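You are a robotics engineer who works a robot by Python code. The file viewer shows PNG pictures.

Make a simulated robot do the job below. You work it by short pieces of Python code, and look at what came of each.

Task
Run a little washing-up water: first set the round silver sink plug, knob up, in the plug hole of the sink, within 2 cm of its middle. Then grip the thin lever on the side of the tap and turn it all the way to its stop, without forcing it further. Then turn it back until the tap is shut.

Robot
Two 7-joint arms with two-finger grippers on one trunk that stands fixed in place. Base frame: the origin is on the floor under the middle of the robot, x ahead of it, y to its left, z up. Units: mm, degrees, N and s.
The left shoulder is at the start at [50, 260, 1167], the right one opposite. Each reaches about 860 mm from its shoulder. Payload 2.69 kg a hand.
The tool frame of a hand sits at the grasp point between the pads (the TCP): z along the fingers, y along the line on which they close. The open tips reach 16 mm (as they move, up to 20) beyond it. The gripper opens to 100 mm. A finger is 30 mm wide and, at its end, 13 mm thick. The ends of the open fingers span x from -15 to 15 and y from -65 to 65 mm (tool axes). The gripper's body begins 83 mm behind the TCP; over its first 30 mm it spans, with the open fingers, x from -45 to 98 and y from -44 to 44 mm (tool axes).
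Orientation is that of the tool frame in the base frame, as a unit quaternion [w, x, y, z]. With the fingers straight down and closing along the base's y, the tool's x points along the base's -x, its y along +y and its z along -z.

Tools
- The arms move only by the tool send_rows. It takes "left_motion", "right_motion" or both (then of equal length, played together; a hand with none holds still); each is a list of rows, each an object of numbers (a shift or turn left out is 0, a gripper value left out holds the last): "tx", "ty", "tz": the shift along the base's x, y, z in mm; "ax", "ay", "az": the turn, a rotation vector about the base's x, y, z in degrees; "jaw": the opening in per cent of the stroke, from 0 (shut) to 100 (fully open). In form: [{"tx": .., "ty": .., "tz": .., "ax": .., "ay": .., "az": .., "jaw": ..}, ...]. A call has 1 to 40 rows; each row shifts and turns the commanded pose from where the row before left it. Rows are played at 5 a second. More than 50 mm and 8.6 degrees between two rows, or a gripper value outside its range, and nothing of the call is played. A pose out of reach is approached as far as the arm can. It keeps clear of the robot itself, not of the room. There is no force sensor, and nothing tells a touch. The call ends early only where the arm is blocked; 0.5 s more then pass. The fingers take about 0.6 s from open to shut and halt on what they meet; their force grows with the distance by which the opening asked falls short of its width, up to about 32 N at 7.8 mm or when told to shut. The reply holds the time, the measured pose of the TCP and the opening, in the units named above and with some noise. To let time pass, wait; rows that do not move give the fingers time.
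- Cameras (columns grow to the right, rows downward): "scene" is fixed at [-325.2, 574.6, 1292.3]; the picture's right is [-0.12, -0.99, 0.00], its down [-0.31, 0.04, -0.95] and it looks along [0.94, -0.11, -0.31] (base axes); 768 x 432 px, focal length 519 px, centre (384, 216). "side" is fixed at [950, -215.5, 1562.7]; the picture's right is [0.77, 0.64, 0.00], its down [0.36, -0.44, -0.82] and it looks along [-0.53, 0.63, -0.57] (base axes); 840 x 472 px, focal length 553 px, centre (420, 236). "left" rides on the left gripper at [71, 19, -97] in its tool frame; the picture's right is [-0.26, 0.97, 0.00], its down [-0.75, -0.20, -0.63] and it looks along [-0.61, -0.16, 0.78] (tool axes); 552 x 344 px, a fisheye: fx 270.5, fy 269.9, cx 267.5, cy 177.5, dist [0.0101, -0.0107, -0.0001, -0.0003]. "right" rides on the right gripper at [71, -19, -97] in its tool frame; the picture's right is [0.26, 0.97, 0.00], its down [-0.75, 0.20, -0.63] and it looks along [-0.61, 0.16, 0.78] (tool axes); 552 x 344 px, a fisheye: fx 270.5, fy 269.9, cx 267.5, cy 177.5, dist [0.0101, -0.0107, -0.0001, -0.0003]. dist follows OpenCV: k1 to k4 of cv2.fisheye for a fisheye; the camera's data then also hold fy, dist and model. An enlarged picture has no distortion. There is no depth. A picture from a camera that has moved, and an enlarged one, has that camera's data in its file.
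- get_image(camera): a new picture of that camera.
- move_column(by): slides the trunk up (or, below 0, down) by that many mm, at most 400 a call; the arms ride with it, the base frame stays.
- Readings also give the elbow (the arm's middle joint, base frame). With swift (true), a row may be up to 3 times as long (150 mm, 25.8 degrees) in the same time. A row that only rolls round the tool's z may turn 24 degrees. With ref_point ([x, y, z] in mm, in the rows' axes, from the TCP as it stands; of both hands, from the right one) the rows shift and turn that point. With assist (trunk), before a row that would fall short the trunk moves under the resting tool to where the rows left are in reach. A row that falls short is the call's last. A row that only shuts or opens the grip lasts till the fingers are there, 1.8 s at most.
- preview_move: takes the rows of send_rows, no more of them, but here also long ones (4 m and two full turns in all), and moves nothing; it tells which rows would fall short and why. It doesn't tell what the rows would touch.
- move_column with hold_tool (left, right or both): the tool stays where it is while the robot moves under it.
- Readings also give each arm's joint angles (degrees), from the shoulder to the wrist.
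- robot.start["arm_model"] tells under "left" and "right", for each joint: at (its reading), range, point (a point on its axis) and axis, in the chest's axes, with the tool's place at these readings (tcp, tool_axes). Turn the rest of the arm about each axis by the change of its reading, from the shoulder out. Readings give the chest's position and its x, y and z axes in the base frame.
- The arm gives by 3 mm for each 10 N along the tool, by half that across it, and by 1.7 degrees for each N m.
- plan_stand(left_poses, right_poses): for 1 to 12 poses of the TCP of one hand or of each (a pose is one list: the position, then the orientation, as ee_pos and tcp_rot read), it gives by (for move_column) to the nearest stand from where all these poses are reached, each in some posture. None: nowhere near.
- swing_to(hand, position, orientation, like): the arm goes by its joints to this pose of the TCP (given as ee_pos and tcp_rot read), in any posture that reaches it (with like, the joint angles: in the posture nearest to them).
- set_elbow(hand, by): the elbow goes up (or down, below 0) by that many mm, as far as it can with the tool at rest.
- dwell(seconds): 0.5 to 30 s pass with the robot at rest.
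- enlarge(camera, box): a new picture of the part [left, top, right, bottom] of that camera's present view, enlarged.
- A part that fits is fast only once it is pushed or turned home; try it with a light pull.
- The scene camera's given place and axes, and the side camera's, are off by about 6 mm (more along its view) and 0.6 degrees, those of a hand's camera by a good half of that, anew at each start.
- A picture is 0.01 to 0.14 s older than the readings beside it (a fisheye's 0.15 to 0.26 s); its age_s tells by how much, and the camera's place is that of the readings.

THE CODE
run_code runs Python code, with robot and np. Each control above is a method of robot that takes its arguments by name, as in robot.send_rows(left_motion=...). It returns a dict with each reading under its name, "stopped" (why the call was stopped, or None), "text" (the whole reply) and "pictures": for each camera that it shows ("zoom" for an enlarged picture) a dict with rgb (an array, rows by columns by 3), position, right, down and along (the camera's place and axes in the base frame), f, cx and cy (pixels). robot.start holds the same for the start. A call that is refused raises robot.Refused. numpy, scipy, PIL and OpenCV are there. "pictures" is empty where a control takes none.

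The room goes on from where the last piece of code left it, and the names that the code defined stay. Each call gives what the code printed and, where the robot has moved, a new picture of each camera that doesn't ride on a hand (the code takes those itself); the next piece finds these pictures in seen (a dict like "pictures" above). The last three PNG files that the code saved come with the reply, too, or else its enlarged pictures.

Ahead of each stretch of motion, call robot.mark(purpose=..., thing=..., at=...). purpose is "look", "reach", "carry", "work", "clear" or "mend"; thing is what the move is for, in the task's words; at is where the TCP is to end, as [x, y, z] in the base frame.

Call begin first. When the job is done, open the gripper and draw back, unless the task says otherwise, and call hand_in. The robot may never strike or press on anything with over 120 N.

Request:
begin()

```text
The code runs in /workdir/runs/start0.
t: 0.0
left_ee_pos: [312.7, 370.9, 1274.0]
left_tcp_rot: [0.0, -0.001, 1.0, 0.0]
left_finger_gap: 99.7
left_joint angles: [4.1, 125.9, 31.1, 106.0, -43.3, 107.3, -147.3]
left_elbow: [54.3, 519.7, 1369.8]
right_ee_pos: [441.2, 51.4, 1185.2]
right_tcp_rot: [0.0, 0.001, 1.0, 0.0]
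right_finger_gap: 99.9
right_joint angles: [111.4, 0.0, -78.3, 72.4, -72.4, 106.8, -102.8]
right_elbow: [357.3, -238.1, 1291.2]
trunk travel left (down, up): [-225.0, 98.0]
chest position: [0.5, -0.2, 1167.2]
chest axes: [[1.0, 0.0, 0.0], [0.0, 1.0, 0.0], [0.0, 0.0, 1.0]]
at 0 s; pictures: scene, side
```

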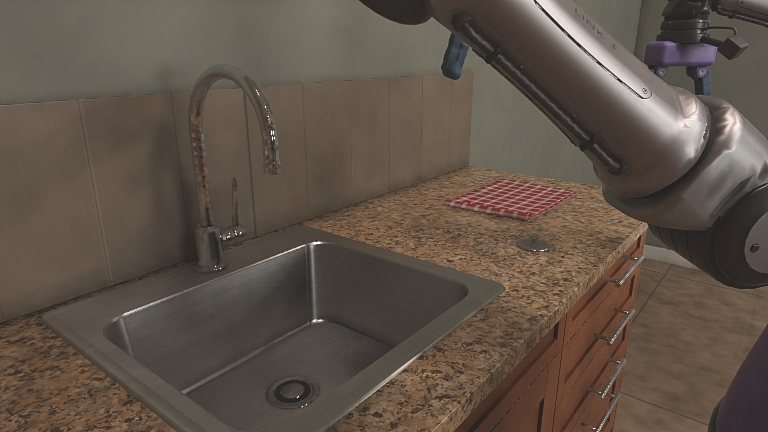

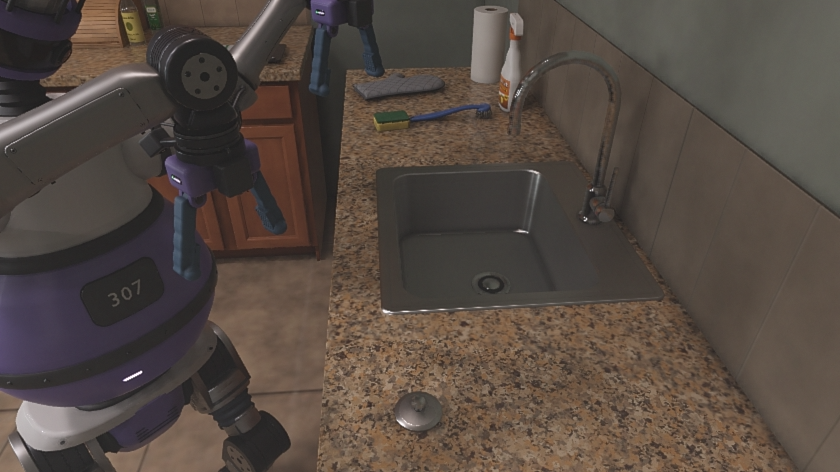

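```python
import json
from PIL import Image
print(robot.start.keys())
print(robot.start["arm_model"])
for k,v in robot.start["pictures"].items():
    print(k,{a:b for a,b in v.items() if a!='rgb'})
Z={}
def zoom(cam,box,name):
    r=robot.enlarge(camera=cam,box=box)
    p=r["pictures"]["zoom"]
    Z[name]=p
    Image.fromarray(p["rgb"]).save(name+".png")
    print(name,p["rgb"].shape,{a:b for a,b in p.items() if a!='rgb'})
    return p
zoom("scene",[165,160,295,290],"s_tap")
zoom("side",[555,150,645,240],"d_tap")
zoom("side",[380,380,460,440],"d_plug")
```

```text
dict_keys(['stopped', 'text', 't', 'left_ee_pos', 'left_tcp_rot', 'left_finger_gap', 'left_joint angles', 'left_elbow', 'right_ee_pos', 'right_tcp_rot', 'right_finger_gap', 'right_joint angles', 'right_elbow', 'trunk travel left (down, up)', 'chest position', 'chest axes', 'pictures', 'arm_model'])
{'left': {'at': [4.06, 125.94, 31.11, 106.04, -43.32, 107.26, -147.28], 'range': [[-66.0, 170.0], [-23.0, 147.0], [-147.0, 147.0], [2.0, 144.0], [-164.0, 164.0], [-115.0, 115.0], [-172.0, 172.0]], 'point': [[50.0, 191.4, 0.0], [50.0, 260.0, 0.0], [45.9, 340.2, 58.0], [52.8, 521.1, 202.8], [138.8, 482.2, 247.1], [313.7, 370.1, 311.9], [313.8, 370.1, 256.9]], 'axis': [[0.0, -1.0, 0.0], [0.9975, 0.0, 0.0709], [0.0416, -0.8096, -0.5855], [0.5644, 0.5026, -0.6548], [-0.8038, 0.5152, -0.2974], [0.5395, 0.842, 0.0003], [-0.0008, 0.0002, 1.0]], 'slides': [False, False, False, False, False, False, False], 'tcp': [313.9, 370.1, 106.9], 'tool_axes': [[-1.0, -0.0012, -0.0008], [-0.0012, 1.0, -0.0002], [0.0008, -0.0002, -1.0]]}, 'right': {'at': [111.35, 0.0, -78.31, 72.4, -72.36, 106.84, -102.78], 'range': [[-66.0, 170.0], [-23.0, 147.0], [-147.0, 147.0], [2.0, 144.0], [-164.0, 164.0], [-115.0, 115.0], [-172.0, 172.0]], 'point':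 [[50.0, -191.4, 0.0], [50.0, -260.0, 0.0], [142.2, -260.0, 36.0], [355.9, -240.4, 123.9], [395.7, -150.7, 159.4], [441.7, 52.4, 222.5], [441.7, 52.4, 167.5]], 'axis': [[0.0, -1.0, 0.0], [0.3641, 0.0, -0.9313], [0.9313, 0.0, 0.3641], [-0.3566, -0.2026, 0.912], [0.2113, 0.9334, 0.29], [-0.9753, 0.2208, 0.0], [0.0001, 0.0003, -1.0]], 'slides': [False, False, False, False, False, False, False], 'tcp': [441.7, 52.4, 17.5], 'tool_axes': [[-1.0, -0.0004, -0.0001], [-0.0004, 1.0, 0.0003], [0.0001, 0.0003, -1.0]]}}
scene {'position': array([-325.2,  574.6, 1292.3]), 'right': array([-0.1153, -0.9933,  0.    ]), 'down': array([-0.3103,  0.036 , -0.95  ]), 'along': array([ 0.9436, -0.1095, -0.3124]), 'f': 519.1, 'cx': 384.0, 'cy': 216.0, 'age_s': 0.033}
right {'position': array([ 371. ,   32.4, 1281.8]), 'right': array([-2.595e-01,  9.658e-01, -7.000e-04]), 'down': array([0.7496, 0.2019, 0.6303]), 'along': array([ 0.6089,  0.163 , -0.7763]), 'f': 270.5, 'cx': 267.5, 'cy': 177.5, 'fy': 269.9, 'dist': array([ 0.0101, -0.0107, -0.0001, -0.0003]), 'model': 'fisheye', 'age_s': 0.176}
left {'position': array([ 243.1,  389.6, 1371.4]), 'right': array([0.2578, 0.9662, 0.001 ]), 'down': array([ 0.7492, -0.2004,  0.6312]), 'along': array([ 0.6101, -0.1621, -0.7755]), 'f': 270.5, 'cx': 267.5, 'cy': 177.5, 'fy': 269.9, 'dist': array([ 0.0101, -0.0107, -0.0001, -0.0003]), 'model': 'fisheye', 'age_s': 0.225}
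side {'position': array([ 950. , -215.5, 1562.7]), 'right': array([0.7667, 0.642 , 0.    ]), 'down': array([ 0.3643, -0.4351, -0.8234]), 'along': array([-0.5286,  0.6313, -0.5675]), 'f': 553.1, 'cx': 420.0, 'cy': 236.0, 'age_s': 0.038}
s_tap (432, 768, 3) {'position': array([-325.2,  574.6, 1292.3]), 'right': array([-0.1153, -0.9933,  0.    ]), 'down': array([-0.3103,  0.036 , -0.95  ]), 'along': array([ 0.9436, -0.1095, -0.3124]), 'f': 1725.1, 'cx': 895.8, 'cy': 186.1, 'age_s': 0.033}
d_tap (472, 840, 3) {'position': array([ 950. , -215.5, 1562.7]), 'right': array([0.7667, 0.642 , 0.    ]), 'down': array([ 0.3643, -0.4351, -0.8234]), 'along': array([-0.5286,  0.6313, -0.5675]), 'f': 2900.8, 'cx': -524.0, 'cy': 451.0, 'age_s': 0.038}
d_plug (472, 840, 3) {'position': array([ 950. , -215.5, 1562.7]), 'right': array([0.7667, 0.642 , 0.    ]), 'down': array([ 0.3643, -0.4351, -0.8234]), 'along': array([-0.5286,  0.6313, -0.5675]), 'f': 4351.3, 'cx': 420.0, 'cy': -1132.8, 'age_s': 0.038}
at 0 s; pictures: s_tap.png, d_tap.png, d_plug.png
```

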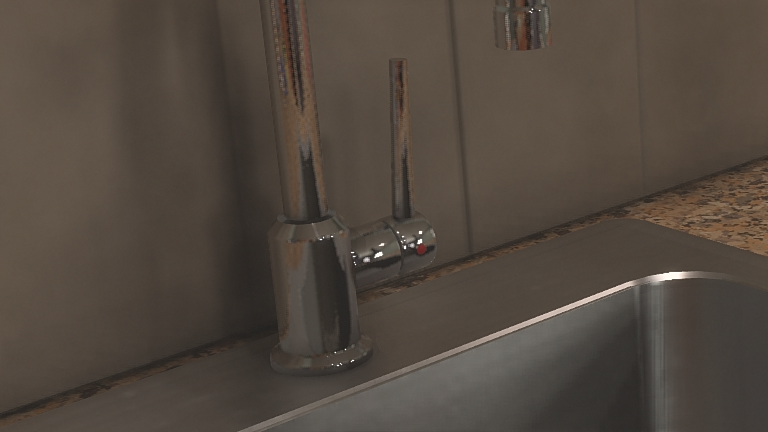

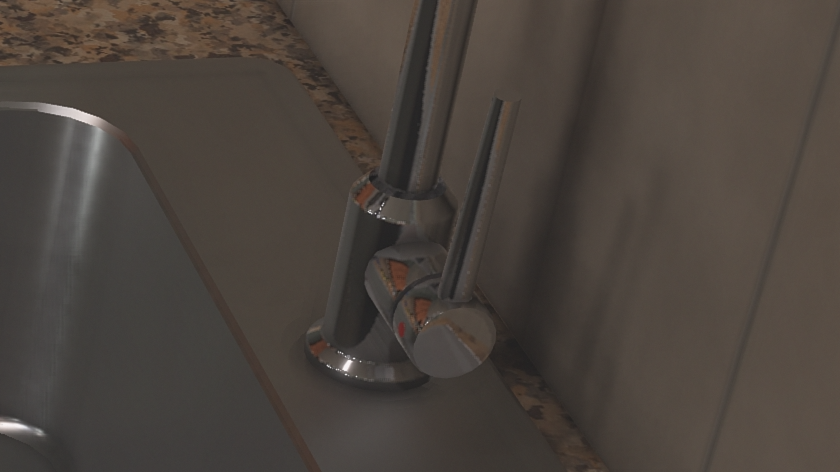

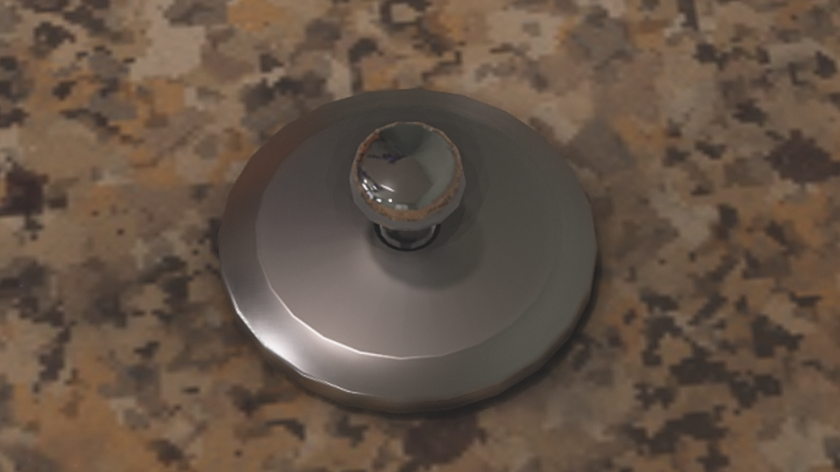

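```python
zoom("scene",[502,222,566,262],"s_plug")
zoom("scene",[253,368,333,418],"s_hole")
zoom("side",[450,259,530,309],"d_hole")
```

```text
s_plug (432, 768, 3) {'position': array([-325.2,  574.6, 1292.3]), 'right': array([-0.1153, -0.9933,  0.    ]), 'down': array([-0.3103,  0.036 , -0.95  ]), 'along': array([ 0.9436, -0.1095, -0.3124]), 'f': 5606.5, 'cx': -1236.0, 'cy': -64.8, 'age_s': 0.033}
s_hole (432, 768, 3) {'position': array([-325.2,  574.6, 1292.3]), 'right': array([-0.1153, -0.9933,  0.    ]), 'down': array([-0.3103,  0.036 , -0.95  ]), 'along': array([ 0.9436, -0.1095, -0.3124]), 'f': 4485.2, 'cx': 1170.2, 'cy': -1313.3, 'age_s': 0.033}
d_hole (472, 840, 3) {'position': array([ 950. , -215.5, 1562.7]), 'right': array([0.7667, 0.642 , 0.    ]), 'down': array([ 0.3643, -0.4351, -0.8234]), 'along': array([-0.5286,  0.6313, -0.5675]), 'f': 5221.5, 'cx': -240.8, 'cy': -217.1, 'age_s': 0.038}
at 0 s; pictures: s_plug.png, s_hole.png, d_hole.png
```

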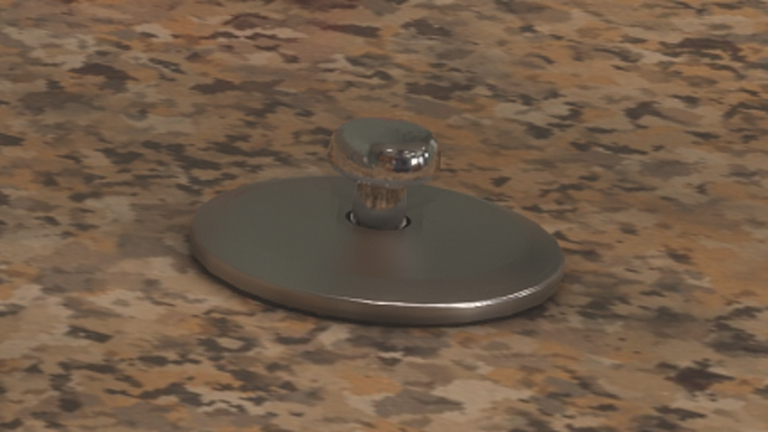

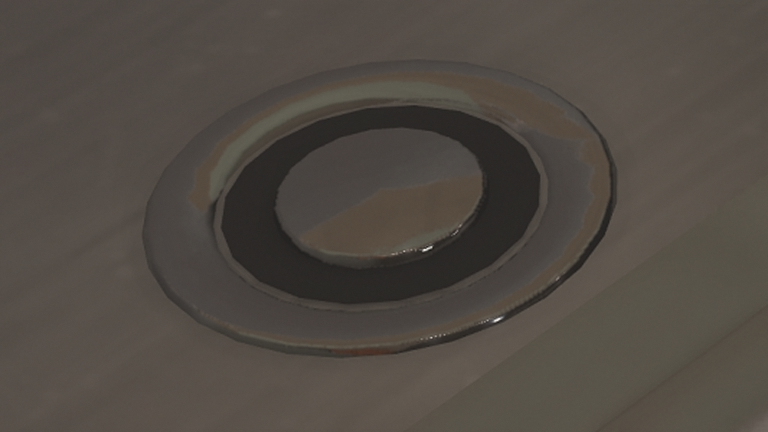

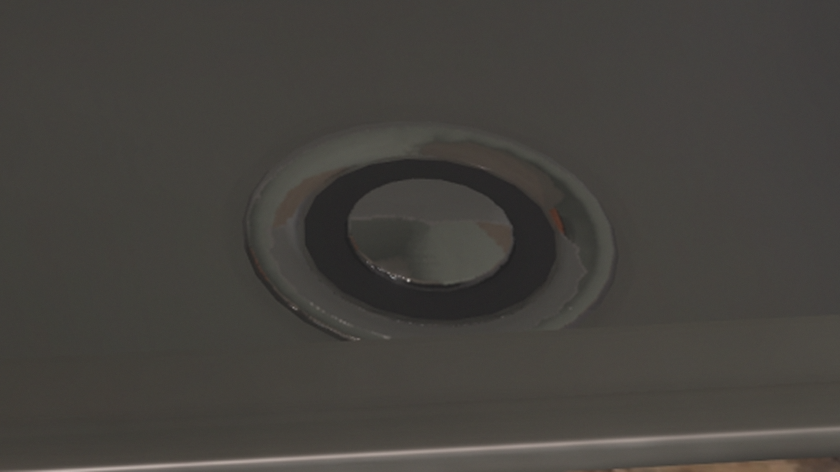

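```python
import cv2
from scipy.spatial.transform import Rotation as Rot
np.set_printoptions(precision=1,suppress=True,linewidth=160)
def ray(p,u,v):
    if p.get('model')=='fisheye':
        K=np.array([[p['f'],0,p['cx']],[0,p['fy'],p['cy']],[0,0,1]])
        x,y=cv2.fisheye.undistortPoints(np.array([[[u,v]]],float),K,np.array(p['dist'],float))[0,0]
    else:
        x=(u-p['cx'])/p['f'];y=(v-p['cy'])/p['f']
    d=np.array(p['along'])+x*np.array(p['right'])+y*np.array(p['down'])
    return np.array(p['position'],float),d/np.linalg.norm(d)
def proj(p,X):
    q=np.array(X,float)-p['position']
    c=np.array([q@p['right'],q@p['down'],q@p['along']])
    if p.get('model')=='fisheye':
        r=np.hypot(c[0],c[1]);th=np.arctan2(r,c[2]);k=p['dist']
        td=th*(1+k[0]*th**2+k[1]*th**4+k[2]*th**6+k[3]*th**8)
        return np.array([p['cx']+p['f']*td*c[0]/r,p['cy']+p['fy']*td*c[1]/r])
    return np.array([p['cx']+p['f']*c[0]/c[2],p['cy']+p['f']*c[1]/c[2]])
def tri(*obs):
    A=np.zeros((3,3));b=np.zeros(3);rs=[]
    for p,u,v in obs:
        o,d=ray(p,u,v);M=np.eye(3)-np.outer(d,d);A+=M;b+=M@o;rs.append((o,M))
    X=np.linalg.solve(A,b)
    return X,[round(float(np.linalg.norm(M@(X-o))),1) for o,M in rs]
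def onz(p,u,v,z):
    o,d=ray(p,u,v);return o+d*(z-o[2])/d[2]
S=robot.start['pictures']['scene'];D=robot.start['pictures']['side']
print('knob top',tri((Z['s_plug'],385,135),(Z['d_plug'],407,165)))
print('stem base',tri((Z['s_plug'],379,218),(Z['d_plug'],407,228)))
print('disc',tri((Z['s_plug'],377,242),(Z['d_plug'],408,245)))
print('hole',tri((Z['s_hole'],380,193),(Z['d_hole'],430,231)))
print('lever top',tri((Z['s_tap'],398,60),(Z['d_tap'],508,97)))
print('lever base',tri((Z['s_tap'],404,216),(Z['d_tap'],455,295)))
print('red dot',tri((Z['s_tap'],421,249),(Z['d_tap'],401,329)))
print('col base',tri((Z['s_tap'],305,217),(Z['d_tap'],407,182)))
print('tap base',tri((Z['s_tap'],321,353),(Z['d_tap'],369,347)))
print('spout',tri((S,272,173),(D,514,134)))
print('sink corner near right',tri((S,505,288),(D,383,312)))
print('sink corner far right',tri((S,298,225),(D,663,296)))
print('sink corner far left',tri((S,41,316),(D,575,161)))
for c in ['left','right']:
    r=robot.get_image(camera=c);p=r['pictures'][c];Z[c+'0']=p
    Image.fromarray(p['rgb']).resize((1104,688),Image.LANCZOS).save(c+'.png')
```

```text
knob top (array([619.9, 165.9, 931.3]), [6.6, 6.6])
stem base (array([620.2, 165.4, 914.6]), [6.6, 6.6])
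disc (array([620.2, 165.5, 909.8]), [6.7, 6.7])
hole (array([435.4, 648.1, 739.3]), [6.8, 6.8])
lever top (array([ 632.5,  744.5, 1064.9]), [6.0, 6.0])
lever base (array([627.2, 749.1, 975.7]), [6.8, 6.8])
red dot (array([613. , 738.8, 960.1]), [6.4, 6.4])
col base (array([584.4, 792.9, 991.3]), [6.3, 6.3])
tap base (array([582.4, 792.6, 912.7]), [6.7, 6.7])
spout (array([ 452.6,  657.1, 1114.5]), [5.7, 5.7])
sink corner near right (array([438.3, 287.1, 907.3]), [6.0, 6.0])
sink corner far right (array([798.3, 641.8, 908.9]), [3.0, 3.0])
sink corner far left (array([ 433.3, 1015.6,  908.6]), [8.3, 8.3])
at 0 s; pictures: left.png, right.png
```

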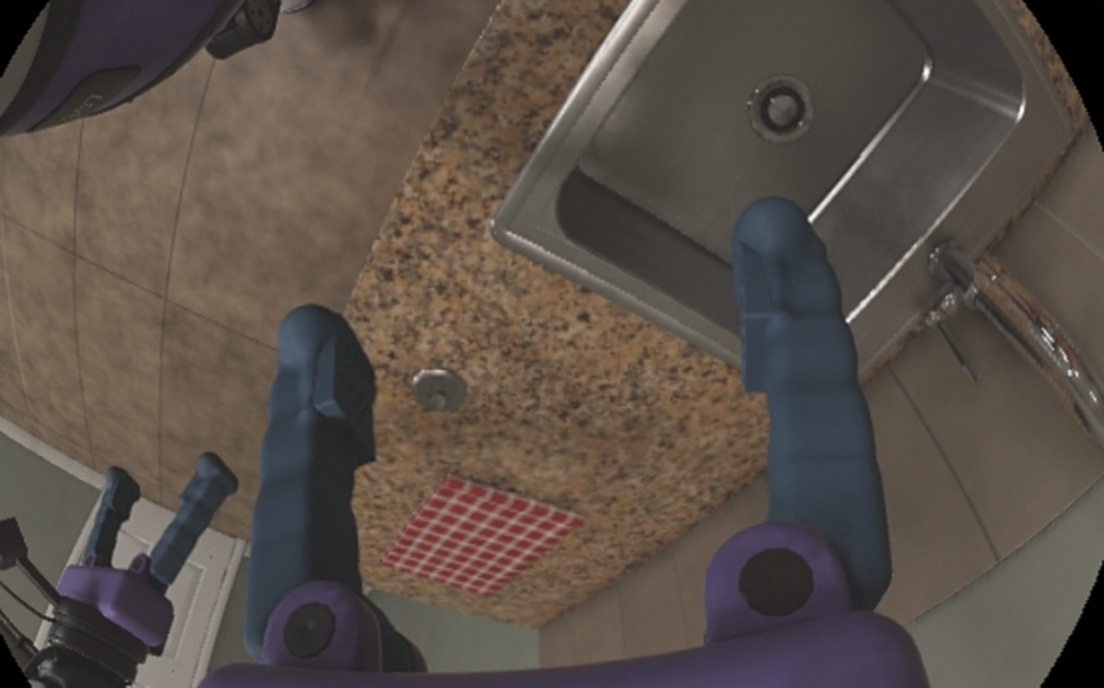

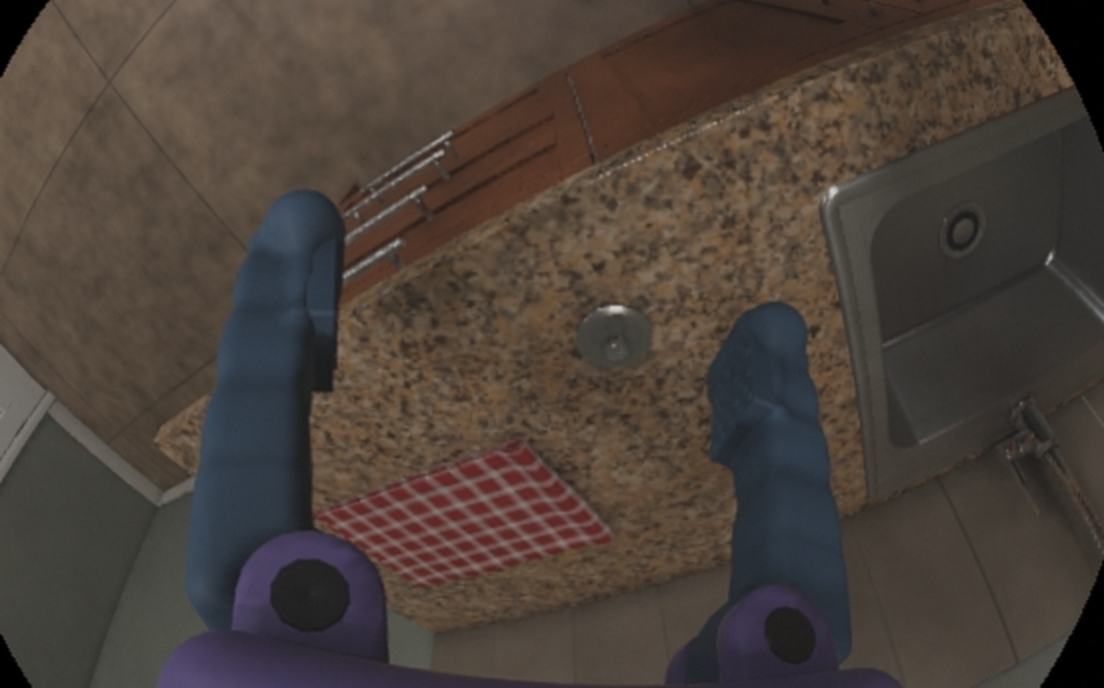

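```python
zoom("left",[370,35,410,73],"l_hole")
zoom("left",[200,178,240,212],"l_plug")
zoom("left",[440,110,520,200],"l_tap")
```

```text
l_hole (552, 552, 3) {'position': array([ 243.1,  389.6, 1371.4]), 'right': array([0.3, 1. , 0. ]), 'down': array([ 0.7, -0.2,  0.6]), 'along': array([ 0.6, -0.2, -0.8]), 'f': 2059.2, 'cx': -825.7, 'cy': 1388.3, 'age_s': 0.225}
l_plug (552, 552, 3) {'position': array([ 243.1,  389.6, 1371.4]), 'right': array([0.3, 1. , 0. ]), 'down': array([ 0.7, -0.2,  0.6]), 'along': array([ 0.6, -0.2, -0.8]), 'f': 2059.2, 'cx': 644.3, 'cy': 138.6, 'age_s': 0.225}
l_tap (552, 552, 3) {'position': array([ 243.1,  389.6, 1371.4]), 'right': array([0.3, 1. , 0. ]), 'down': array([ 0.7, -0.2,  0.6]), 'along': array([ 0.6, -0.2, -0.8]), 'f': 838.5, 'cx': -621.1, 'cy': 382.3, 'age_s': 0.225}
at 0 s; pictures: l_hole.png, l_plug.png, l_tap.png
```

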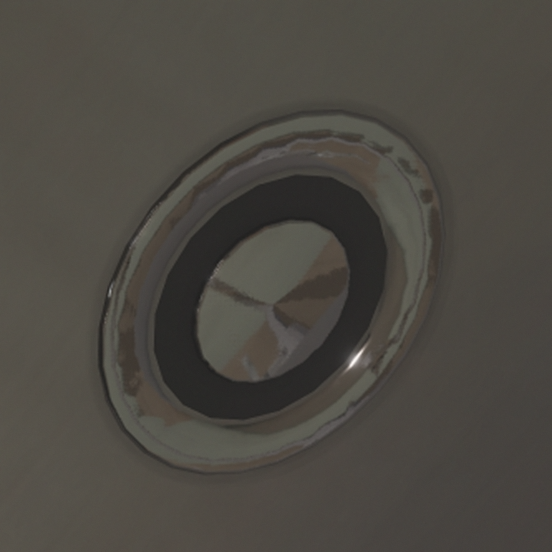

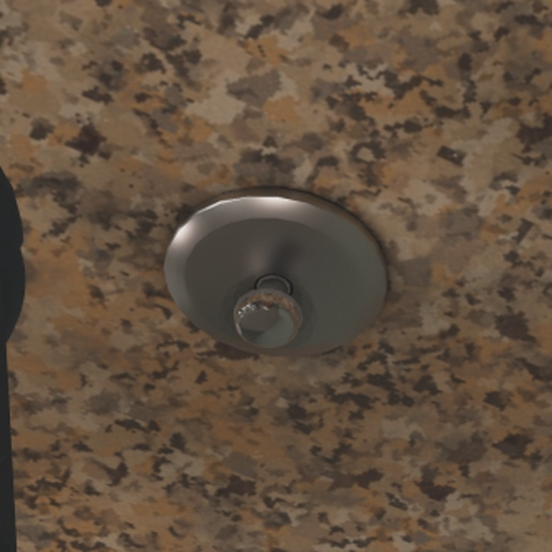

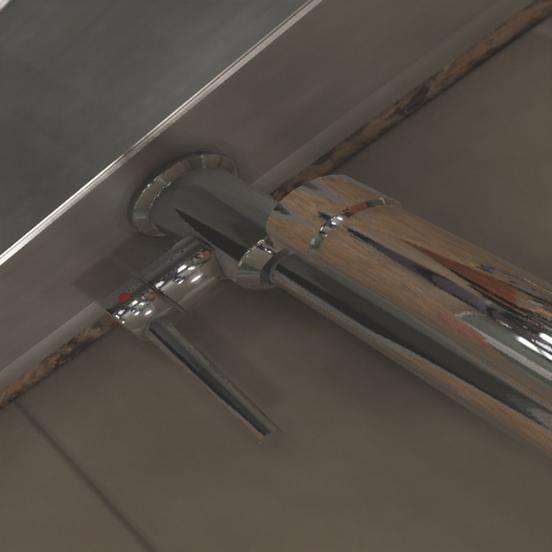

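```python
zoom("right",[461,95,501,135],"r_hole")
zoom("right",[283,147,333,191],"r_plug")
zoom("right",[480,190,545,265],"r_tap")
```

```text
r_hole (552, 552, 3) {'position': array([ 371. ,   32.4, 1281.8]), 'right': array([-0.3,  1. , -0. ]), 'down': array([0.7, 0.2, 0.6]), 'along': array([ 0.6,  0.2, -0.8]), 'f': 1578.5, 'cx': -1381.7, 'cy': 770.2, 'age_s': 0.176}
r_plug (552, 552, 3) {'position': array([ 371. ,   32.4, 1281.8]), 'right': array([-0.3,  1. , -0. ]), 'down': array([0.7, 0.2, 0.6]), 'along': array([ 0.6,  0.2, -0.8]), 'f': 2059.2, 'cx': -38.5, 'cy': 342.0, 'age_s': 0.176}
r_tap (552, 552, 3) {'position': array([ 371. ,   32.4, 1281.8]), 'right': array([-0.3,  1. , -0. ]), 'down': array([0.7, 0.2, 0.6]), 'along': array([ 0.6,  0.2, -0.8]), 'f': 703.7, 'cx': -702.4, 'cy': 56.9, 'age_s': 0.176}
at 0 s; pictures: r_hole.png, r_plug.png, r_tap.png
```

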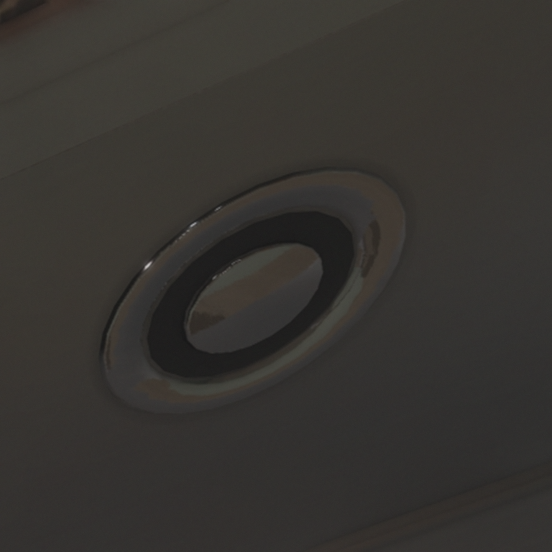

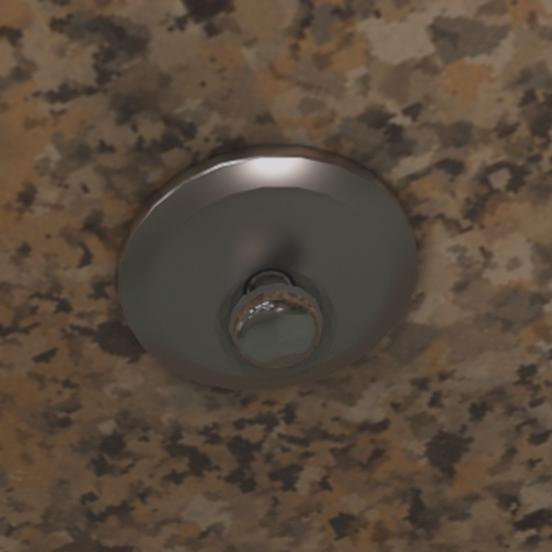

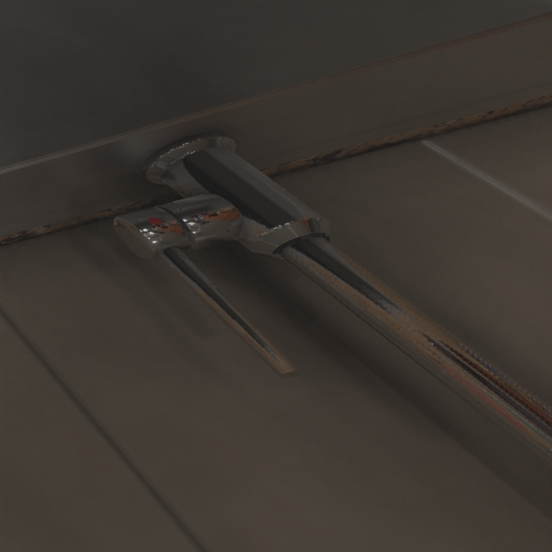

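```python
from scipy.optimize import least_squares
np.set_printoptions(precision=2,suppress=True,linewidth=160)
Z['S']=S;Z['D']=D
def camof(n):
    if n in('S',) or n.startswith('s_'):return 'scene'
    if n in('D',) or n.startswith('d_'):return 'side'
    return 'left' if n[0]=='l' else 'right'
OBS={
'knob':[('s_plug',385,137),('d_plug',407,166),('l_plug',267,323),('r_plug',277,333)],
'hole':[('s_hole',380,193),('d_hole',430,231),('l_hole',273,301),('r_hole',254,298)],
'levtop':[('s_tap',398,60),('d_tap',508,97),('l_tap',271,434),('r_tap',287,373)],
'levbase':[('s_tap',404,216),('d_tap',455,295),('l_tap',155,328),('r_tap',169,250)],
'red':[('s_tap',421,249),('d_tap',401,329),('l_tap',124,297),('r_tap',155,221)],
}
CAMS=['scene','side','left','right']
def corr(p,cam,x):
    # x: rotvec (deg) and shift (mm) in the camera's axes
    A=np.array([p['right'],p['down'],p['along']],float).T
    U,_,V=np.linalg.svd(A);A=U@V
    A2=A@Rot.from_rotvec(np.radians(x[:3])).as_matrix()
    q=dict(p);q['right'],q['down'],q['along']=A2.T;q['position']=np.array(p['position'])+A@x[3:]
    return q
def BA(OBS,sig=0.06,extra=None):
    names=list(OBS)
    X0=[tri(*[(Z[n],u,v) for n,u,v in OBS[k]])[0] for k in names]
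    x0=np.r_[np.zeros(24),np.ravel(X0)]
    pri=np.r_[[.4]*3,4,4,7,[.4]*3,4,4,7,[.25]*3,2.2,2.2,3.5,[.25]*3,2.2,2.2,3.5]
    def f(x):
        r=[x[:24]/pri];cache={}
        P={k:x[24+3*i:27+3*i] for i,k in enumerate(names)}
        for k in names:
            for n,u,v in OBS[k]:
                if n not in cache:
                    c=CAMS.index(camof(n));cache[n]=corr(Z[n],camof(n),x[6*c:6*c+6])
                p=cache[n];o,d=ray(p,u,v);w=P[k]-o;w/=np.linalg.norm(w)
                r.append(np.degrees(np.cross(w,d))/sig)
        if extra: r.append(extra(P))
        return np.concatenate(r)
    s=least_squares(f,x0,loss='soft_l1',f_scale=2)
    C={c:s.x[6*i:6*i+6] for i,c in enumerate(CAMS)}
    P={k:s.x[24+3*i:27+3*i] for i,k in enumerate(names)}
    cov=np.linalg.inv(s.jac.T@s.jac);sd=np.sqrt(np.diag(cov))
    return C,P,{k:sd[24+3*i:27+3*i] for i,k in enumerate(names)},s
C,P,SD,s=BA(OBS)
print(C);print(s.cost)
for k in P:print(k,P[k],SD[k])
def cz(n): return corr(Z[n],camof(n),C[camof(n)])
zoom("scene",[0,60,400,432],"s_big")
zoom("side",[360,30,700,330],"d_big")
```

```text
{'scene': array([ 0.19, -0.36, -0.07, -4.19, -0.93,  7.1 ]), 'side': array([-0.18, -0.05, -0.07,  2.38,  2.17,  4.56]), 'left': array([ 0.11, -0.  , -0.17, -0.98, -0.26, -3.63]), 'right': array([-0.15, -0.17,  0.17, -0.76, -0.34, -0.27])}
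8.896030944204552
knob [626.94 170.17 931.7 ] [3.06 2.08 3.41]
hole [439.94 651.7  738.66] [3.12 3.81 4.87]
levtop [ 632.9   750.37 1062.06] [3.59 4.21 3.29]
levbase [628.39 753.63 974.21] [3.66 4.32 3.71]
red [615.05 743.49 958.62] [3.57 4.25 3.76]
s_big (432, 768, 3) {'position': array([-325.2,  574.6, 1292.3]), 'right': array([-0.12, -0.99,  0.  ]), 'down': array([-0.31,  0.04, -0.95]), 'along': array([ 0.94, -0.11, -0.31]), 'f': 602.8, 'cx': 445.9, 'cy': 181.2, 'age_s': 0.033}
d_big (472, 840, 3) {'position': array([ 950. , -215.5, 1562.7]), 'right': array([0.77, 0.64, 0.  ]), 'down': array([ 0.36, -0.44, -0.82]), 'along': array([-0.53,  0.63, -0.57]), 'f': 870.3, 'cx': 246.9, 'cy': 324.1, 'age_s': 0.038}
at 0 s; pictures: s_big.png, d_big.png
```

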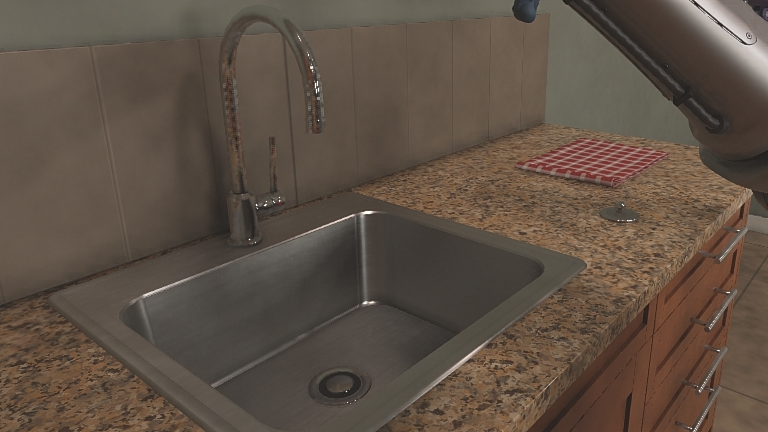

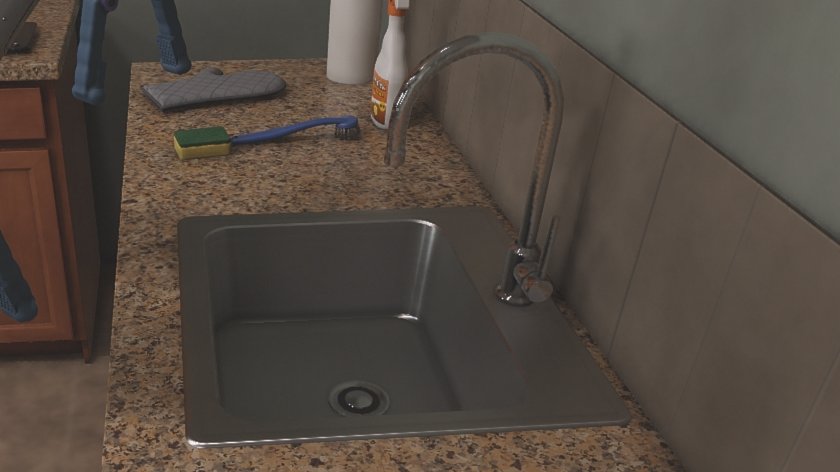

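```python
sb,db=cz('s_big'),cz('d_big')
for nm,a,b in [('near right',(587,264),(188,446)),('far right',(349,191),(630,424)),('far left',(47,297),(490,207)),('spout',(315,131),(394,163)),('arc top',(252,6),(490,35)),('floor corner far left',(212,385),(415,318))]:
    print(nm,tri((sb,*a),(db,*b)))
for nm,px in [('nr',(188,446)),('nl',(177,217)),('fl',(490,207)),('fr',(630,424)),('inner r1',(240,419)),('inner r2',(490,410)),('inner l1',(230,226)),('inner l2',(410,220)),('inner f',(208,300)),('inner b',(478,300)),('wall1',(680,465)),('wall2',(470,165)),('edge1',(103,465)),('edge2',(131,65))]:
    X=onz(db,*px,908);print(nm,X,'u,w',(X[0]+X[1])*.7071,(X[1]-X[0])*.7071)
zoom("scene",[205,210,265,255],"s_hub")
zoom("side",[580,190,630,232],"d_hub")
zoom("left",[452,138,482,168],"l_hub")
```

```text
near right (array([447.73, 287.97, 906.72]), [1.0, 1.0])
far right (array([804.33, 641.68, 906.78]), [4.9, 4.9])
far left (array([ 434.32, 1018.43,  906.06]), [0.7, 0.7])
spout (array([ 452.06,  662.48, 1112.6 ]), [0.6, 0.6])
arc top (array([ 515.9 ,  738.28, 1264.09]), [1.6, 1.6])
floor corner far left (array([418.99, 827.73, 772.96]), [8.4, 8.4])
nr [448.48 285.98 908.  ] u,w 519.3359396658049 -114.90647482181677
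nl [ 69.94 663.47 908.  ] u,w 518.5949876058022 419.685821436667
fl [ 435.48 1016.24  908.  ] u,w 1026.5129978462248 410.6593225606737
fr [804.37 632.29 908.  ] u,w 1015.8598519239812 -121.67458061862797
inner r1 [462.97 356.46 908.  ] u,w 579.4189466323435 -75.30619465829886
inner r2 [672.47 553.02 908.  ] u,w 866.5444426939869 -84.46187372129071
inner l1 [154.25 695.13 908.  ] u,w 600.5955227744715 382.4616390390725
inner l2 [359.42 893.71 908.  ] u,w 886.0831325622652 377.7956906849383
inner f [269.91 515.93 908.  ] u,w 555.6712046433788 173.9579458769676
inner b [552.11 753.21 908.  ] u,w 922.9897273146731 142.19598702944643
wall1 [869.09 600.99 908.  ] u,w 1039.4926476665578 -189.5752482279044
wall2 [ 332.18 1141.96  908.  ] u,w 1042.365336670661 572.6014135347981
edge1 [399.54 206.35 908.  ] u,w 428.42203190654635 -136.60853161119783
edge2 [-526.9  1133.69  908.  ] u,w 429.0618003835404 1174.2045785185637
s_hub (432, 768, 3) {'position': array([-325.2,  574.6, 1292.3]), 'right': array([-0.12, -0.99,  0.  ]), 'down': array([-0.31,  0.04, -0.95]), 'along': array([ 0.94, -0.11, -0.31]), 'f': 4983.5, 'cx': 1814.4, 'cy': 57.6, 'age_s': 0.033}
d_hub (472, 840, 3) {'position': array([ 950. , -215.5, 1562.7]), 'right': array([0.77, 0.64, 0.  ]), 'down': array([ 0.36, -0.44, -0.82]), 'along': array([-0.53,  0.63, -0.57]), 'f': 6216.1, 'cx': -1659.0, 'cy': 517.0, 'age_s': 0.038}
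l_hub (552, 552, 3) {'position': array([ 243.1,  389.6, 1371.4]), 'right': array([0.26, 0.97, 0.  ]), 'down': array([ 0.75, -0.2 ,  0.63]), 'along': array([ 0.61, -0.16, -0.78]), 'f': 2059.2, 'cx': -1609.9, 'cy': 513.5, 'age_s': 0.225}
at 0 s; pictures: s_hub.png, d_hub.png, l_hub.png
```

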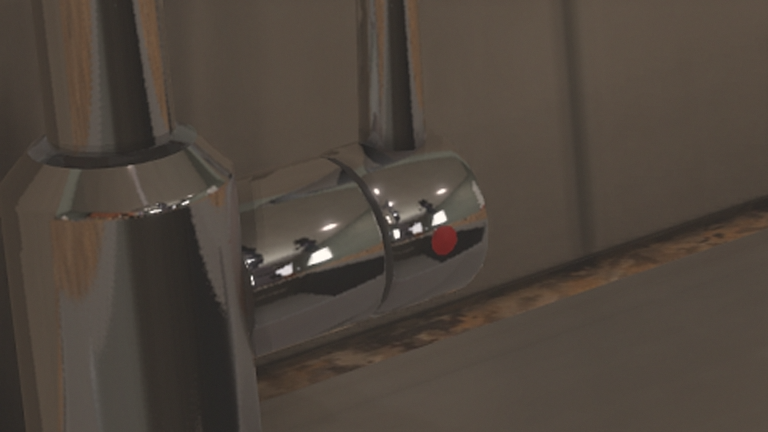

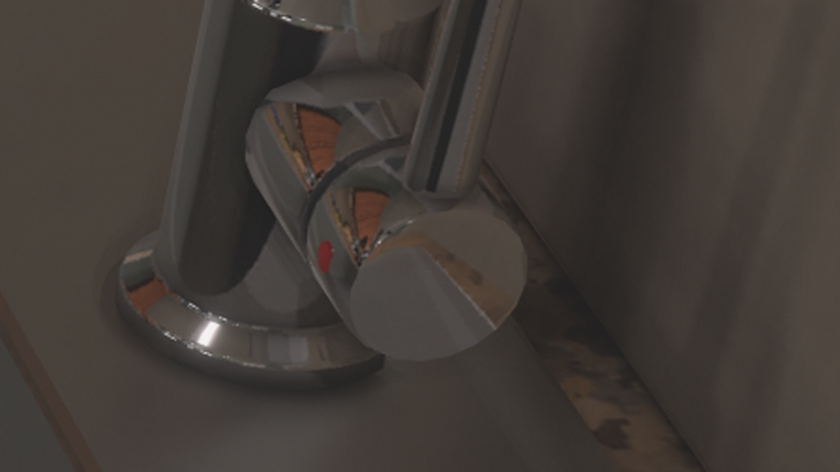

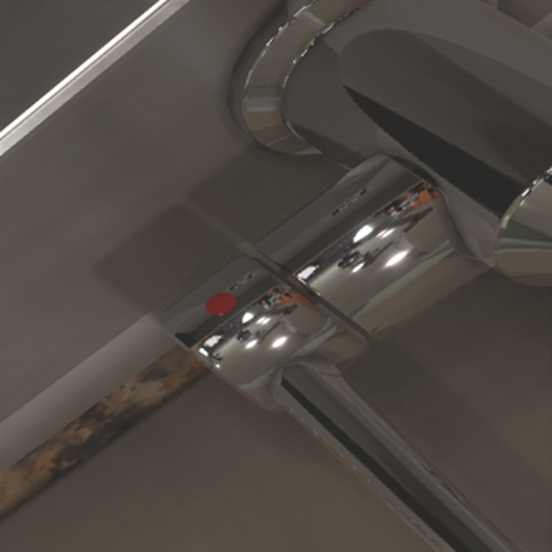

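```python
from scipy.spatial.transform import Slerp
from scipy.interpolate import CubicSpline, PchipInterpolator
U=np.array([1,1,0])/2**.5;W=np.array([-1,1,0])/2**.5;UP=np.array([0,0,1.])
def uw(u,w,z): return u*U+w*W+z*UP
def touw(X): return np.array([X@U,X@W,X[2]])
def Rq(q): return Rot.from_quat([q[1],q[2],q[3],q[0]])
def qR(R): x=R.as_quat();return [float(x[3]),float(x[0]),float(x[1]),float(x[2])]
DOWN=Rq([0,0,1,0])
def ori(yaw,pitch=0,roll=0):
    # pitch: fingers lean from straight down toward the heading yaw
    return Rot.from_euler('z',yaw,degrees=True)*Rot.from_euler('y',-pitch,degrees=True)*DOWN*Rot.from_euler('z',roll,degrees=True)
AM=robot.start['arm_model']['left']
def fk(q,chest=np.array([0.5,-0.2,1167.2])):
    R=Rot.identity();t=np.zeros(3);pts=[];axs=[]
    for i in range(7):
        p=R.apply(AM['point'][i])+t;a=R.apply(AM['axis'][i]);a/=np.linalg.norm(a)
        pts.append(p+chest);axs.append(a)
        Ri=Rot.from_rotvec(a*np.radians(q[i]-AM['at'][i]))
        R=Ri*R;t=Ri.apply(t-p)+p
    return R.apply(AM['tcp'])+t+chest,R*Rot.from_matrix(np.array(AM['tool_axes']).T),np.array(pts),np.array(axs)
LO,HI=np.array(AM['range']).T
def ik(p,R,q0,chest=np.array([0.5,-0.2,1167.2])):
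    def f(q):
        a,b,_,_=fk(q,chest);return np.r_[a-p,np.degrees((b*R.inv()).as_rotvec())*3,(q-q0)*.02]
    s=least_squares(f,np.clip(q0,LO+1.1,HI-1.1),bounds=(LO+1,HI-1));return s.x,np.linalg.norm(s.fun[:6])
cmd={'p':np.array(robot.start['left_ee_pos']),'R':Rq(robot.start['left_tcp_rot']),'jaw':100.}
def torows(ps,Rs,js,p0=None,R0=None):
    p=cmd['p'] if p0 is None else p0;R=cmd['R'] if R0 is None else R0;rows=[]
    for a,b,j in zip(ps,Rs,js):
        d=a-p;v=np.degrees((b*R.inv()).as_rotvec())
        r=dict(zip(['tx','ty','tz','ax','ay','az'],[float(round(x,3)) for x in np.r_[d,v]]))
        if j is not None:r['jaw']=float(j)
        rows.append(r);p,R=a,b
    return rows
def path(wps,step=32,rstep=6,ease=True,n=None,start=None):
    # wps: list of (p,R,jaw); smooth curve through them from the commanded pose
    st=start or (cmd['p'],cmd['R'],cmd['jaw'])
    w=[st]+list(wps)
    Ps=np.array([x[0] for x in w],float);Rs=Rot.concatenate([x[1] for x in w]);Js=[x[2] for x in w]
    seg=[max(np.linalg.norm(Ps[i+1]-Ps[i])/step,np.degrees((Rs[i+1]*Rs[i].inv()).magnitude())/rstep,1e-3) for i in range(len(w)-1)]
    T=np.r_[0,np.cumsum(seg)]
    f=PchipInterpolator(T,Ps);sl=Slerp(T,Rs)
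    n=n or max(2,int(np.ceil(T[-1]))+(2 if ease else 0))
    v=np.ones(n)
    if ease and n>=5: v[0]=v[-1]=.35;v[1]=v[-2]=.75
    elif ease and n>=3: v[0]=v[-1]=.6
    ts=np.minimum(np.cumsum(v)/v.sum()*T[-1],T[-1])
    return [f(t) for t in ts],[sl(t) for t in ts],[float(np.interp(t,T,Js)) for t in ts]
def show(r):
    print(r['stopped'],'t',r['t'],'pos',r['left_ee_pos'],'uw',touw(np.array(r['left_ee_pos'])),'rot',r['left_tcp_rot'],'gap',r['left_finger_gap'])
    print(' q',r['left_joint angles'],'elbow',r['left_elbow'],'chest',r['chest position'],'right',r['right_ee_pos'])
    print(' err',np.array(r['left_ee_pos'])-cmd['p'],np.degrees((Rq(r['left_tcp_rot'])*cmd['R'].inv()).as_rotvec()))
def go(ps,Rs,js):
    global last
    rows=torows(ps,Rs,js)
    r=robot.send_rows(left_motion=rows)
    cmd['p']=np.array(ps[-1]);cmd['R']=Rs[-1]
    if js[-1] is not None: cmd['jaw']=js[-1]
    last=r;show(r)
    if r['stopped']:print(r['text'])
    return r
q=np.array(robot.start['left_joint angles'])
for yaw0,yaw1,pt in [(0,45,0),(-20,30,0),(0,45,15),(0,0,0)]:
    print('yaw',yaw0,yaw1,pt)
    wp=[(np.array([627,170,1010.]),ori(yaw0,pt),50),(np.array([627,170,936.]),ori(yaw0,pt),50),(uw(660,0,985),ori((yaw0+yaw1)/2,pt),0),(uw(730,90,830),ori(yaw1,pt),0),(uw(772,150,770),ori(yaw1,pt),0)]
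    qq=q.copy()
    for p_,R_,_ in wp:
        qq,e=ik(p_,R_,qq);print('  ',qq.round(0),round(e,1),fk(qq)[2][3].round(0))
    rows=torows([x[0] for x in wp],[x[1] for x in wp],[x[2] for x in wp])
    print(robot.preview_move(left_motion=rows)['text'])
```

```text
yaw 0 45 0
   [ -65.  146.   60.   85.  -69.   63. -137.] 61.5 [ 311.  430. 1278.]
   [ -65.  146.   50.   89.  -69.   49. -136.] 76.6 [ 312.  432. 1275.]
   [ -46.  114.   36.   96.  -74.   77. -137.] 0.0 [ 166.  556. 1258.]
   [ -65.  113.   28.   78.  -69.   55. -136.] 0.0 [ 185.  559. 1210.]
   [ -65.  124.    0.   71.  -34.   34. -161.] 24.0 [ 226.  534. 1227.]
left hand would fall short: row 1, 2, 3, 5 (row 1: joint 1, 2 at its end (1 is at the shoulder); short by 103.0 mm and 0.0 degrees; another posture of the arm reaches the last pose; with assist the robot looks for a place from which the rows are in reach)
yaw -20 30 0
   [ -65.  146.   60.   85.  -69.   63. -157.] 61.5 [ 311.  430. 1278.]
   [ -65.  146.   50.   89.  -69.   49. -156.] 76.6 [ 312.  432. 1275.]
   [ -45.  114.   36.   96.  -74.   77. -155.] 0.0 [ 166.  556. 1258.]
   [ -65.  113.   28.   78.  -69.   55. -151.] 0.0 [ 185.  559. 1210.]
   [ -65.  122.    3.   71.  -41.   35. -171.] 24.3 [ 219.  539. 1224.]
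left hand would fall short: row 1, 2, 3, 5 (row 1: joint 1, 2 at its end (1 is at the shoulder); short by 103.0 mm and 4.0 degrees; another posture of the arm reaches the last pose; with assist the robot looks for a place from which the rows are in reach)
yaw 0 45 15
   [ -65.  146.   60.   90.  -82.   57. -128.] 37.9 [ 311.  430. 1278.]
   [ -65.  146.   49.   94.  -84.   43. -124.] 55.6 [ 312.  432. 1275.]
   [ -48.  104.   44.  109.  -95.   74. -127.] 0.0 [ 127.  577. 1218.]
   [ -65.  104.   35.   92. -100.   52. -115.] 0.0 [ 141.  577. 1191.]
   [ -65.  123.    0.   77.  -57.   21. -139.] 2.6 [ 222.  536. 1225.]
left hand would fall short: row 1, 2, 3 (row 1: joint 1, 2 at its end (1 is at the shoulder); short by 63.0 mm and 2.0 degrees; another posture of the arm reaches the last pose; with assist the robot looks for a place from which the rows are in reach)
yaw 0 0 0
   [ -65.  146.   60.   85.  -69.   63. -137.] 61.5 [ 311.  430. 1278.]
   [ -65.  146.   50.   89.  -69.   49. -136.] 76.6 [ 312.  432. 1275.]
   [ -47.  113.   39.   96.  -75.   78. -160.] 0.0 [ 166.  558. 1252.]
   [ -65.  111.   31.   83.  -79.   56. -171.] 14.1 [ 174.  564. 1206.]
   [ -65.  116.   13.   78.  -75.   36. -171.] 42.1 [ 191.  556. 1211.]
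left hand would fall short: row 1, 2, 3, 4, 5 (row 1: joint 1, 2 at its end (1 is at the shoulder); short by 103.0 mm and 0.0 degrees; another posture of the arm reaches the last pose; with assist the robot looks for a place from which the rows are in reach)
at 0 s; pictures: scene, side
```

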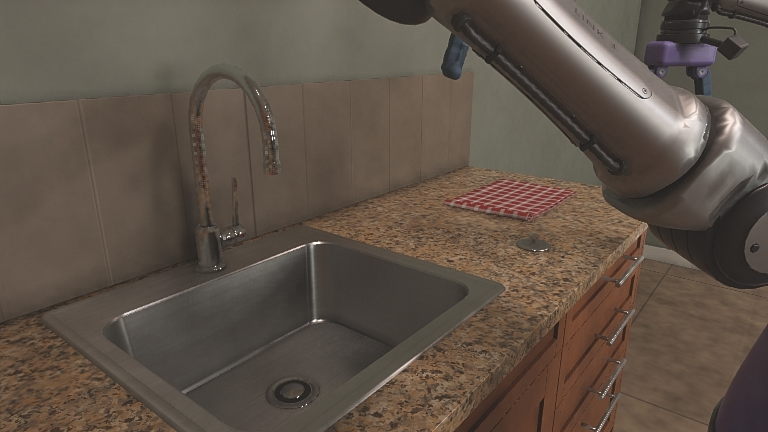

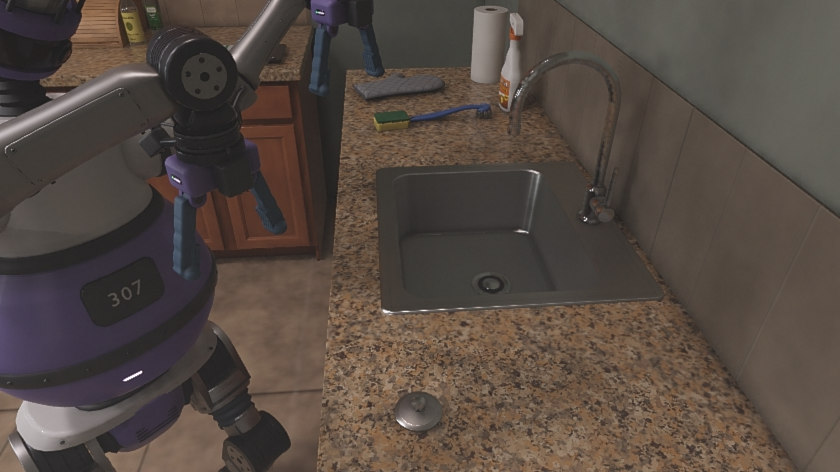

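```python
rng=np.random.default_rng(0)
AP=np.array(AM['point']);AX=np.array(AM['axis']);AX/=np.linalg.norm(AX,axis=1)[:,None];AT=np.array(AM['at']);TA=Rot.from_matrix(np.array(AM['tool_axes']).T).as_matrix();TC=np.array(AM['tcp'])
CH=np.array([0.5,-0.2,1167.2])
def rod(a,t):
    K=np.array([[0,-a[2],a[1]],[a[2],0,-a[0]],[-a[1],a[0],0]]);return np.eye(3)+np.sin(t)*K+(1-np.cos(t))*K@K
def fkm(q,chest=CH):
    R=np.eye(3);t=np.zeros(3);pts=[];axs=[]
    for i in range(7):
        p=R@AP[i]+t;a=R@AX[i];pts.append(p+chest);axs.append(a)
        Ri=rod(a,np.radians(q[i]-AT[i]));R=Ri@R;t=Ri@(t-p)+p
    return R@TC+t+chest,R@TA,np.array(pts),np.array(axs)
def ikf(p,R,q0,chest=CH,it=60,m=1):
    q=np.clip(np.array(q0,float),LO+m,HI-m);Rm=R.as_matrix()
    for _ in range(it):
        a,b,pts,axs=fkm(q,chest)
        e=np.r_[p-a,cv2.Rodrigues(Rm@b.T)[0].ravel()*200]
        if np.linalg.norm(e)<.05:break
        J=np.vstack([np.cross(axs,a-pts).T,axs.T*200])
        for k in range(3):
            dq=np.degrees(J.T@np.linalg.solve(J@J.T+100*np.eye(6),e))
            bad=((q<=LO+m)&(dq<0))|((q>=HI-m)&(dq>0))
            if not bad.any():break
            J[:,bad]=0
        dq*=min(1,20/max(1e-9,abs(dq).max()));q=np.clip(q+dq,LO+m,HI-m)
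    return q,np.linalg.norm(e)
def sols(p,R,n=150,chest=CH):
    out=[]
    for _ in range(n):
        q,e=ikf(p,R,rng.uniform(LO,HI),chest)
        if e<.5 and all(abs(q-o).max()>18 for o in out):out.append(q)
    return sorted(out,key=lambda q:(q[2]>0,q[4]>0,q[0]))
for nm,p_,R_ in [('plug',np.array([627,170,936.]),ori(0)),('hole',uw(772,150,770),ori(45)),('lever',uw(977,85,1035),ori(55,60))]:
    print(nm)
    for q in sols(p_,R_): print('  ',q.round(0),fkm(q)[2][3].round(0))
print(robot.plan_stand(left_poses=[[627,170,936]+qR(ori(0)),list(uw(772,150,770))+qR(ori(45)),list(uw(977,85,1035))+qR(ori(55,60))])['text'])
```

```text
plug
   [  67.   13.  -47.   60. -130.  108. -148.] [ 356.  319. 1056.]
   [  81.   20.  -76.   60. -103.   95. -142.] [ 364.  353. 1120.]
   [  93.   20. -102.   60.  -82.   82. -141.] [ 367.  354. 1181.]
   [ 107.   13. -132.   60.  -55.   69. -147.] [ 365.  322. 1247.]
   [  65.   10.  -40.   60.   44. -110.   29.] [ 354.  307. 1044.]
   [ 79.  19. -74.  60.  75. -96.  38.] [ 364.  351. 1115.]
   [ 91.  20. -98.  60.  95. -84.  39.] [ 367.  355. 1171.]
   [ 108.   12. -135.   59.  129.  -67.   32.] [ 365.  315. 1254.]
   [  60.  -22.   22.   60.  -33. -113.   -7.] [ 328.  144. 1029.]
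hole
   [  23.   51.   -2.   59. -133.   91. -158.] [150. 516. 983.]
   [  26.   61.  -22.   59. -116.   83. -152.] [ 142.  543. 1024.]
   [  40.   68.  -53.   59.  -99.   73. -149.] [ 148.  561. 1071.]
   [  53.   71.  -74.   59.  -90.   68. -148.] [ 156.  565. 1096.]
   [  66.   71.  -93.   59.  -83.   64. -148.] [ 164.  566. 1114.]
   [  79.   70. -113.   59.  -75.   59. -149.] [ 176.  564. 1134.]
   [  94.   66. -141.   59.  -60.   52. -153.] [ 198.  556. 1162.]
   [ 25.  58. -16.  59.  59. -85.  27.] [ 143.  537. 1012.]
   [ 40.  68. -52.  59.  81. -73.  31.] [ 148.  561. 1070.]
   [ 62.  71. -87.  59.  95. -65.  32.] [ 162.  566. 1109.]
   [  94.   66. -141.   59.  121.  -52.   27.] [ 199.  555. 1163.]
   [ 41.  20.  54.  59. -23. -99. -12.] [260. 389. 946.]
   [ 51.  15.  71.  59. -43. -92. -21.] [300. 364. 976.]
   [ 62.  13.  88.  59. -63. -83. -28.] [ 332.  354. 1021.]
   [ 79.  16. 114.  59. -92. -67. -32.] [ 355.  369. 1101.]
   [  94.   27.  140.   59. -127.  -50.  -25.] [ 340.  420. 1172.]
   [ 25.  39.  19.  59.  24. -98.  12.] [176. 472. 947.]
   [ 40.  21.  52.  59. 160.  99. 169.] [254. 392. 943.]
   [ 58.  13.  82.  59. 124.  87. 154.] [ 322.  355. 1004.]
   [ 69.  13.  99.  59. 106.  77. 149.] [ 346.  356. 1053.]
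   [ 83.  18. 120.  59.  81.  63. 148.] [ 355.  378. 1119.]
   [ 91.  24. 134.  59.  62.  53. 152.] [ 347.  406. 1158.]
   [ 97.  30. 146.  59.  44.  47. 158.] [ 331.  433. 1183.]
lever
   [ -58.  141.   -4.   57. -102.   24.  -82.] [ 278.  470. 1284.]
   [  60.   57.  -39.   57. -162.   59. -127.] [ 222.  531. 1085.]
   [  75.   63.  -69.   57. -151.   55. -117.] [ 214.  545. 1129.]
   [ 100.   62. -114.   57. -136.   48. -104.] [ 219.  544. 1189.]
   [ 114.   56. -144.   57. -125.   41.  -95.] [ 232.  528. 1232.]
   [-59. 145. -12.  57.  85. -19. 100.] [ 292.  451. 1288.]
   [ 52.  45.  -7.  57.   0. -61.  38.] [ 247.  492. 1037.]
   [ 55.  53. -27.  57.  12. -60.  48.] [ 228.  520. 1066.]
   [ 62.  59. -45.  57.  20. -59.  56.] [ 219.  535. 1095.]
   [ 75.  63. -70.  57.  30. -55.  64.] [ 214.  545. 1131.]
   [ 90.  64. -95.  57.  38. -52.  71.] [ 215.  547. 1164.]
   [ 113.   57. -141.   57.   54.  -42.   83.] [ 230.  531. 1226.]
   [ -65.  124.   34.   57. -124.   40.  -95.] [ 234.  527. 1234.]
   [ -60.  131.   15.   57. -115.   33.  -88.] [ 251.  504. 1262.]
   [ 56.  25.  29.  57. -26. -57.  14.] [ 304.  410. 1018.]
   [ 73.  11.  67.  57. -54. -42.  -9.] [ 360.  339. 1082.]
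   [ 87.   8.  91.  57. -71. -29. -20.] [ 374.  325. 1151.]
   [ 99.  10. 112.  57. -88. -17. -26.] [ 369.  337. 1209.]
   [ 111.   18.  136.   57. -157.   -4.   17.] [ 344.  376. 1264.]
   [ 112.   19.  139.   57.   -3.    4. -140.] [ 341.  382. 1269.]
   [ 113.   20.  141.   57.  -23.    4. -122.] [ 338.  386. 1272.]
   [115.  23. 146.  57. -58.   6. -93.] [ 329.  399. 1279.]
   [-65. 124.  34.  57.  56. -40.  85.] [ 234.  527. 1234.]
   [-60. 132.  14.  57.  66. -33.  92.] [ 252.  503. 1263.]
   [  56.   26.   28.   57.  155.   57. -165.] [ 302.  413. 1018.]
   [ 82.   8.  82.  57. 116.  34. 164.] [ 371.  327. 1124.]
   [ 95.   9. 104.  57.  99.  22. 156.] [ 373.  330. 1188.]
   [109.  16. 131.  57.  54.   6. 171.] [ 351.  367. 1255.]
   [ 110.   18.  135.   57.   32.    4. -171.] [ 346.  374. 1262.]
   [113.  20. 140.  57. 162.  -4.  54.] [ 338.  385. 1271.]
   [115.  23. 146.  57. 122.  -6.  86.] [ 329.  398. 1279.]
by: -100.0
at 0 s; pictures: scene, side
```

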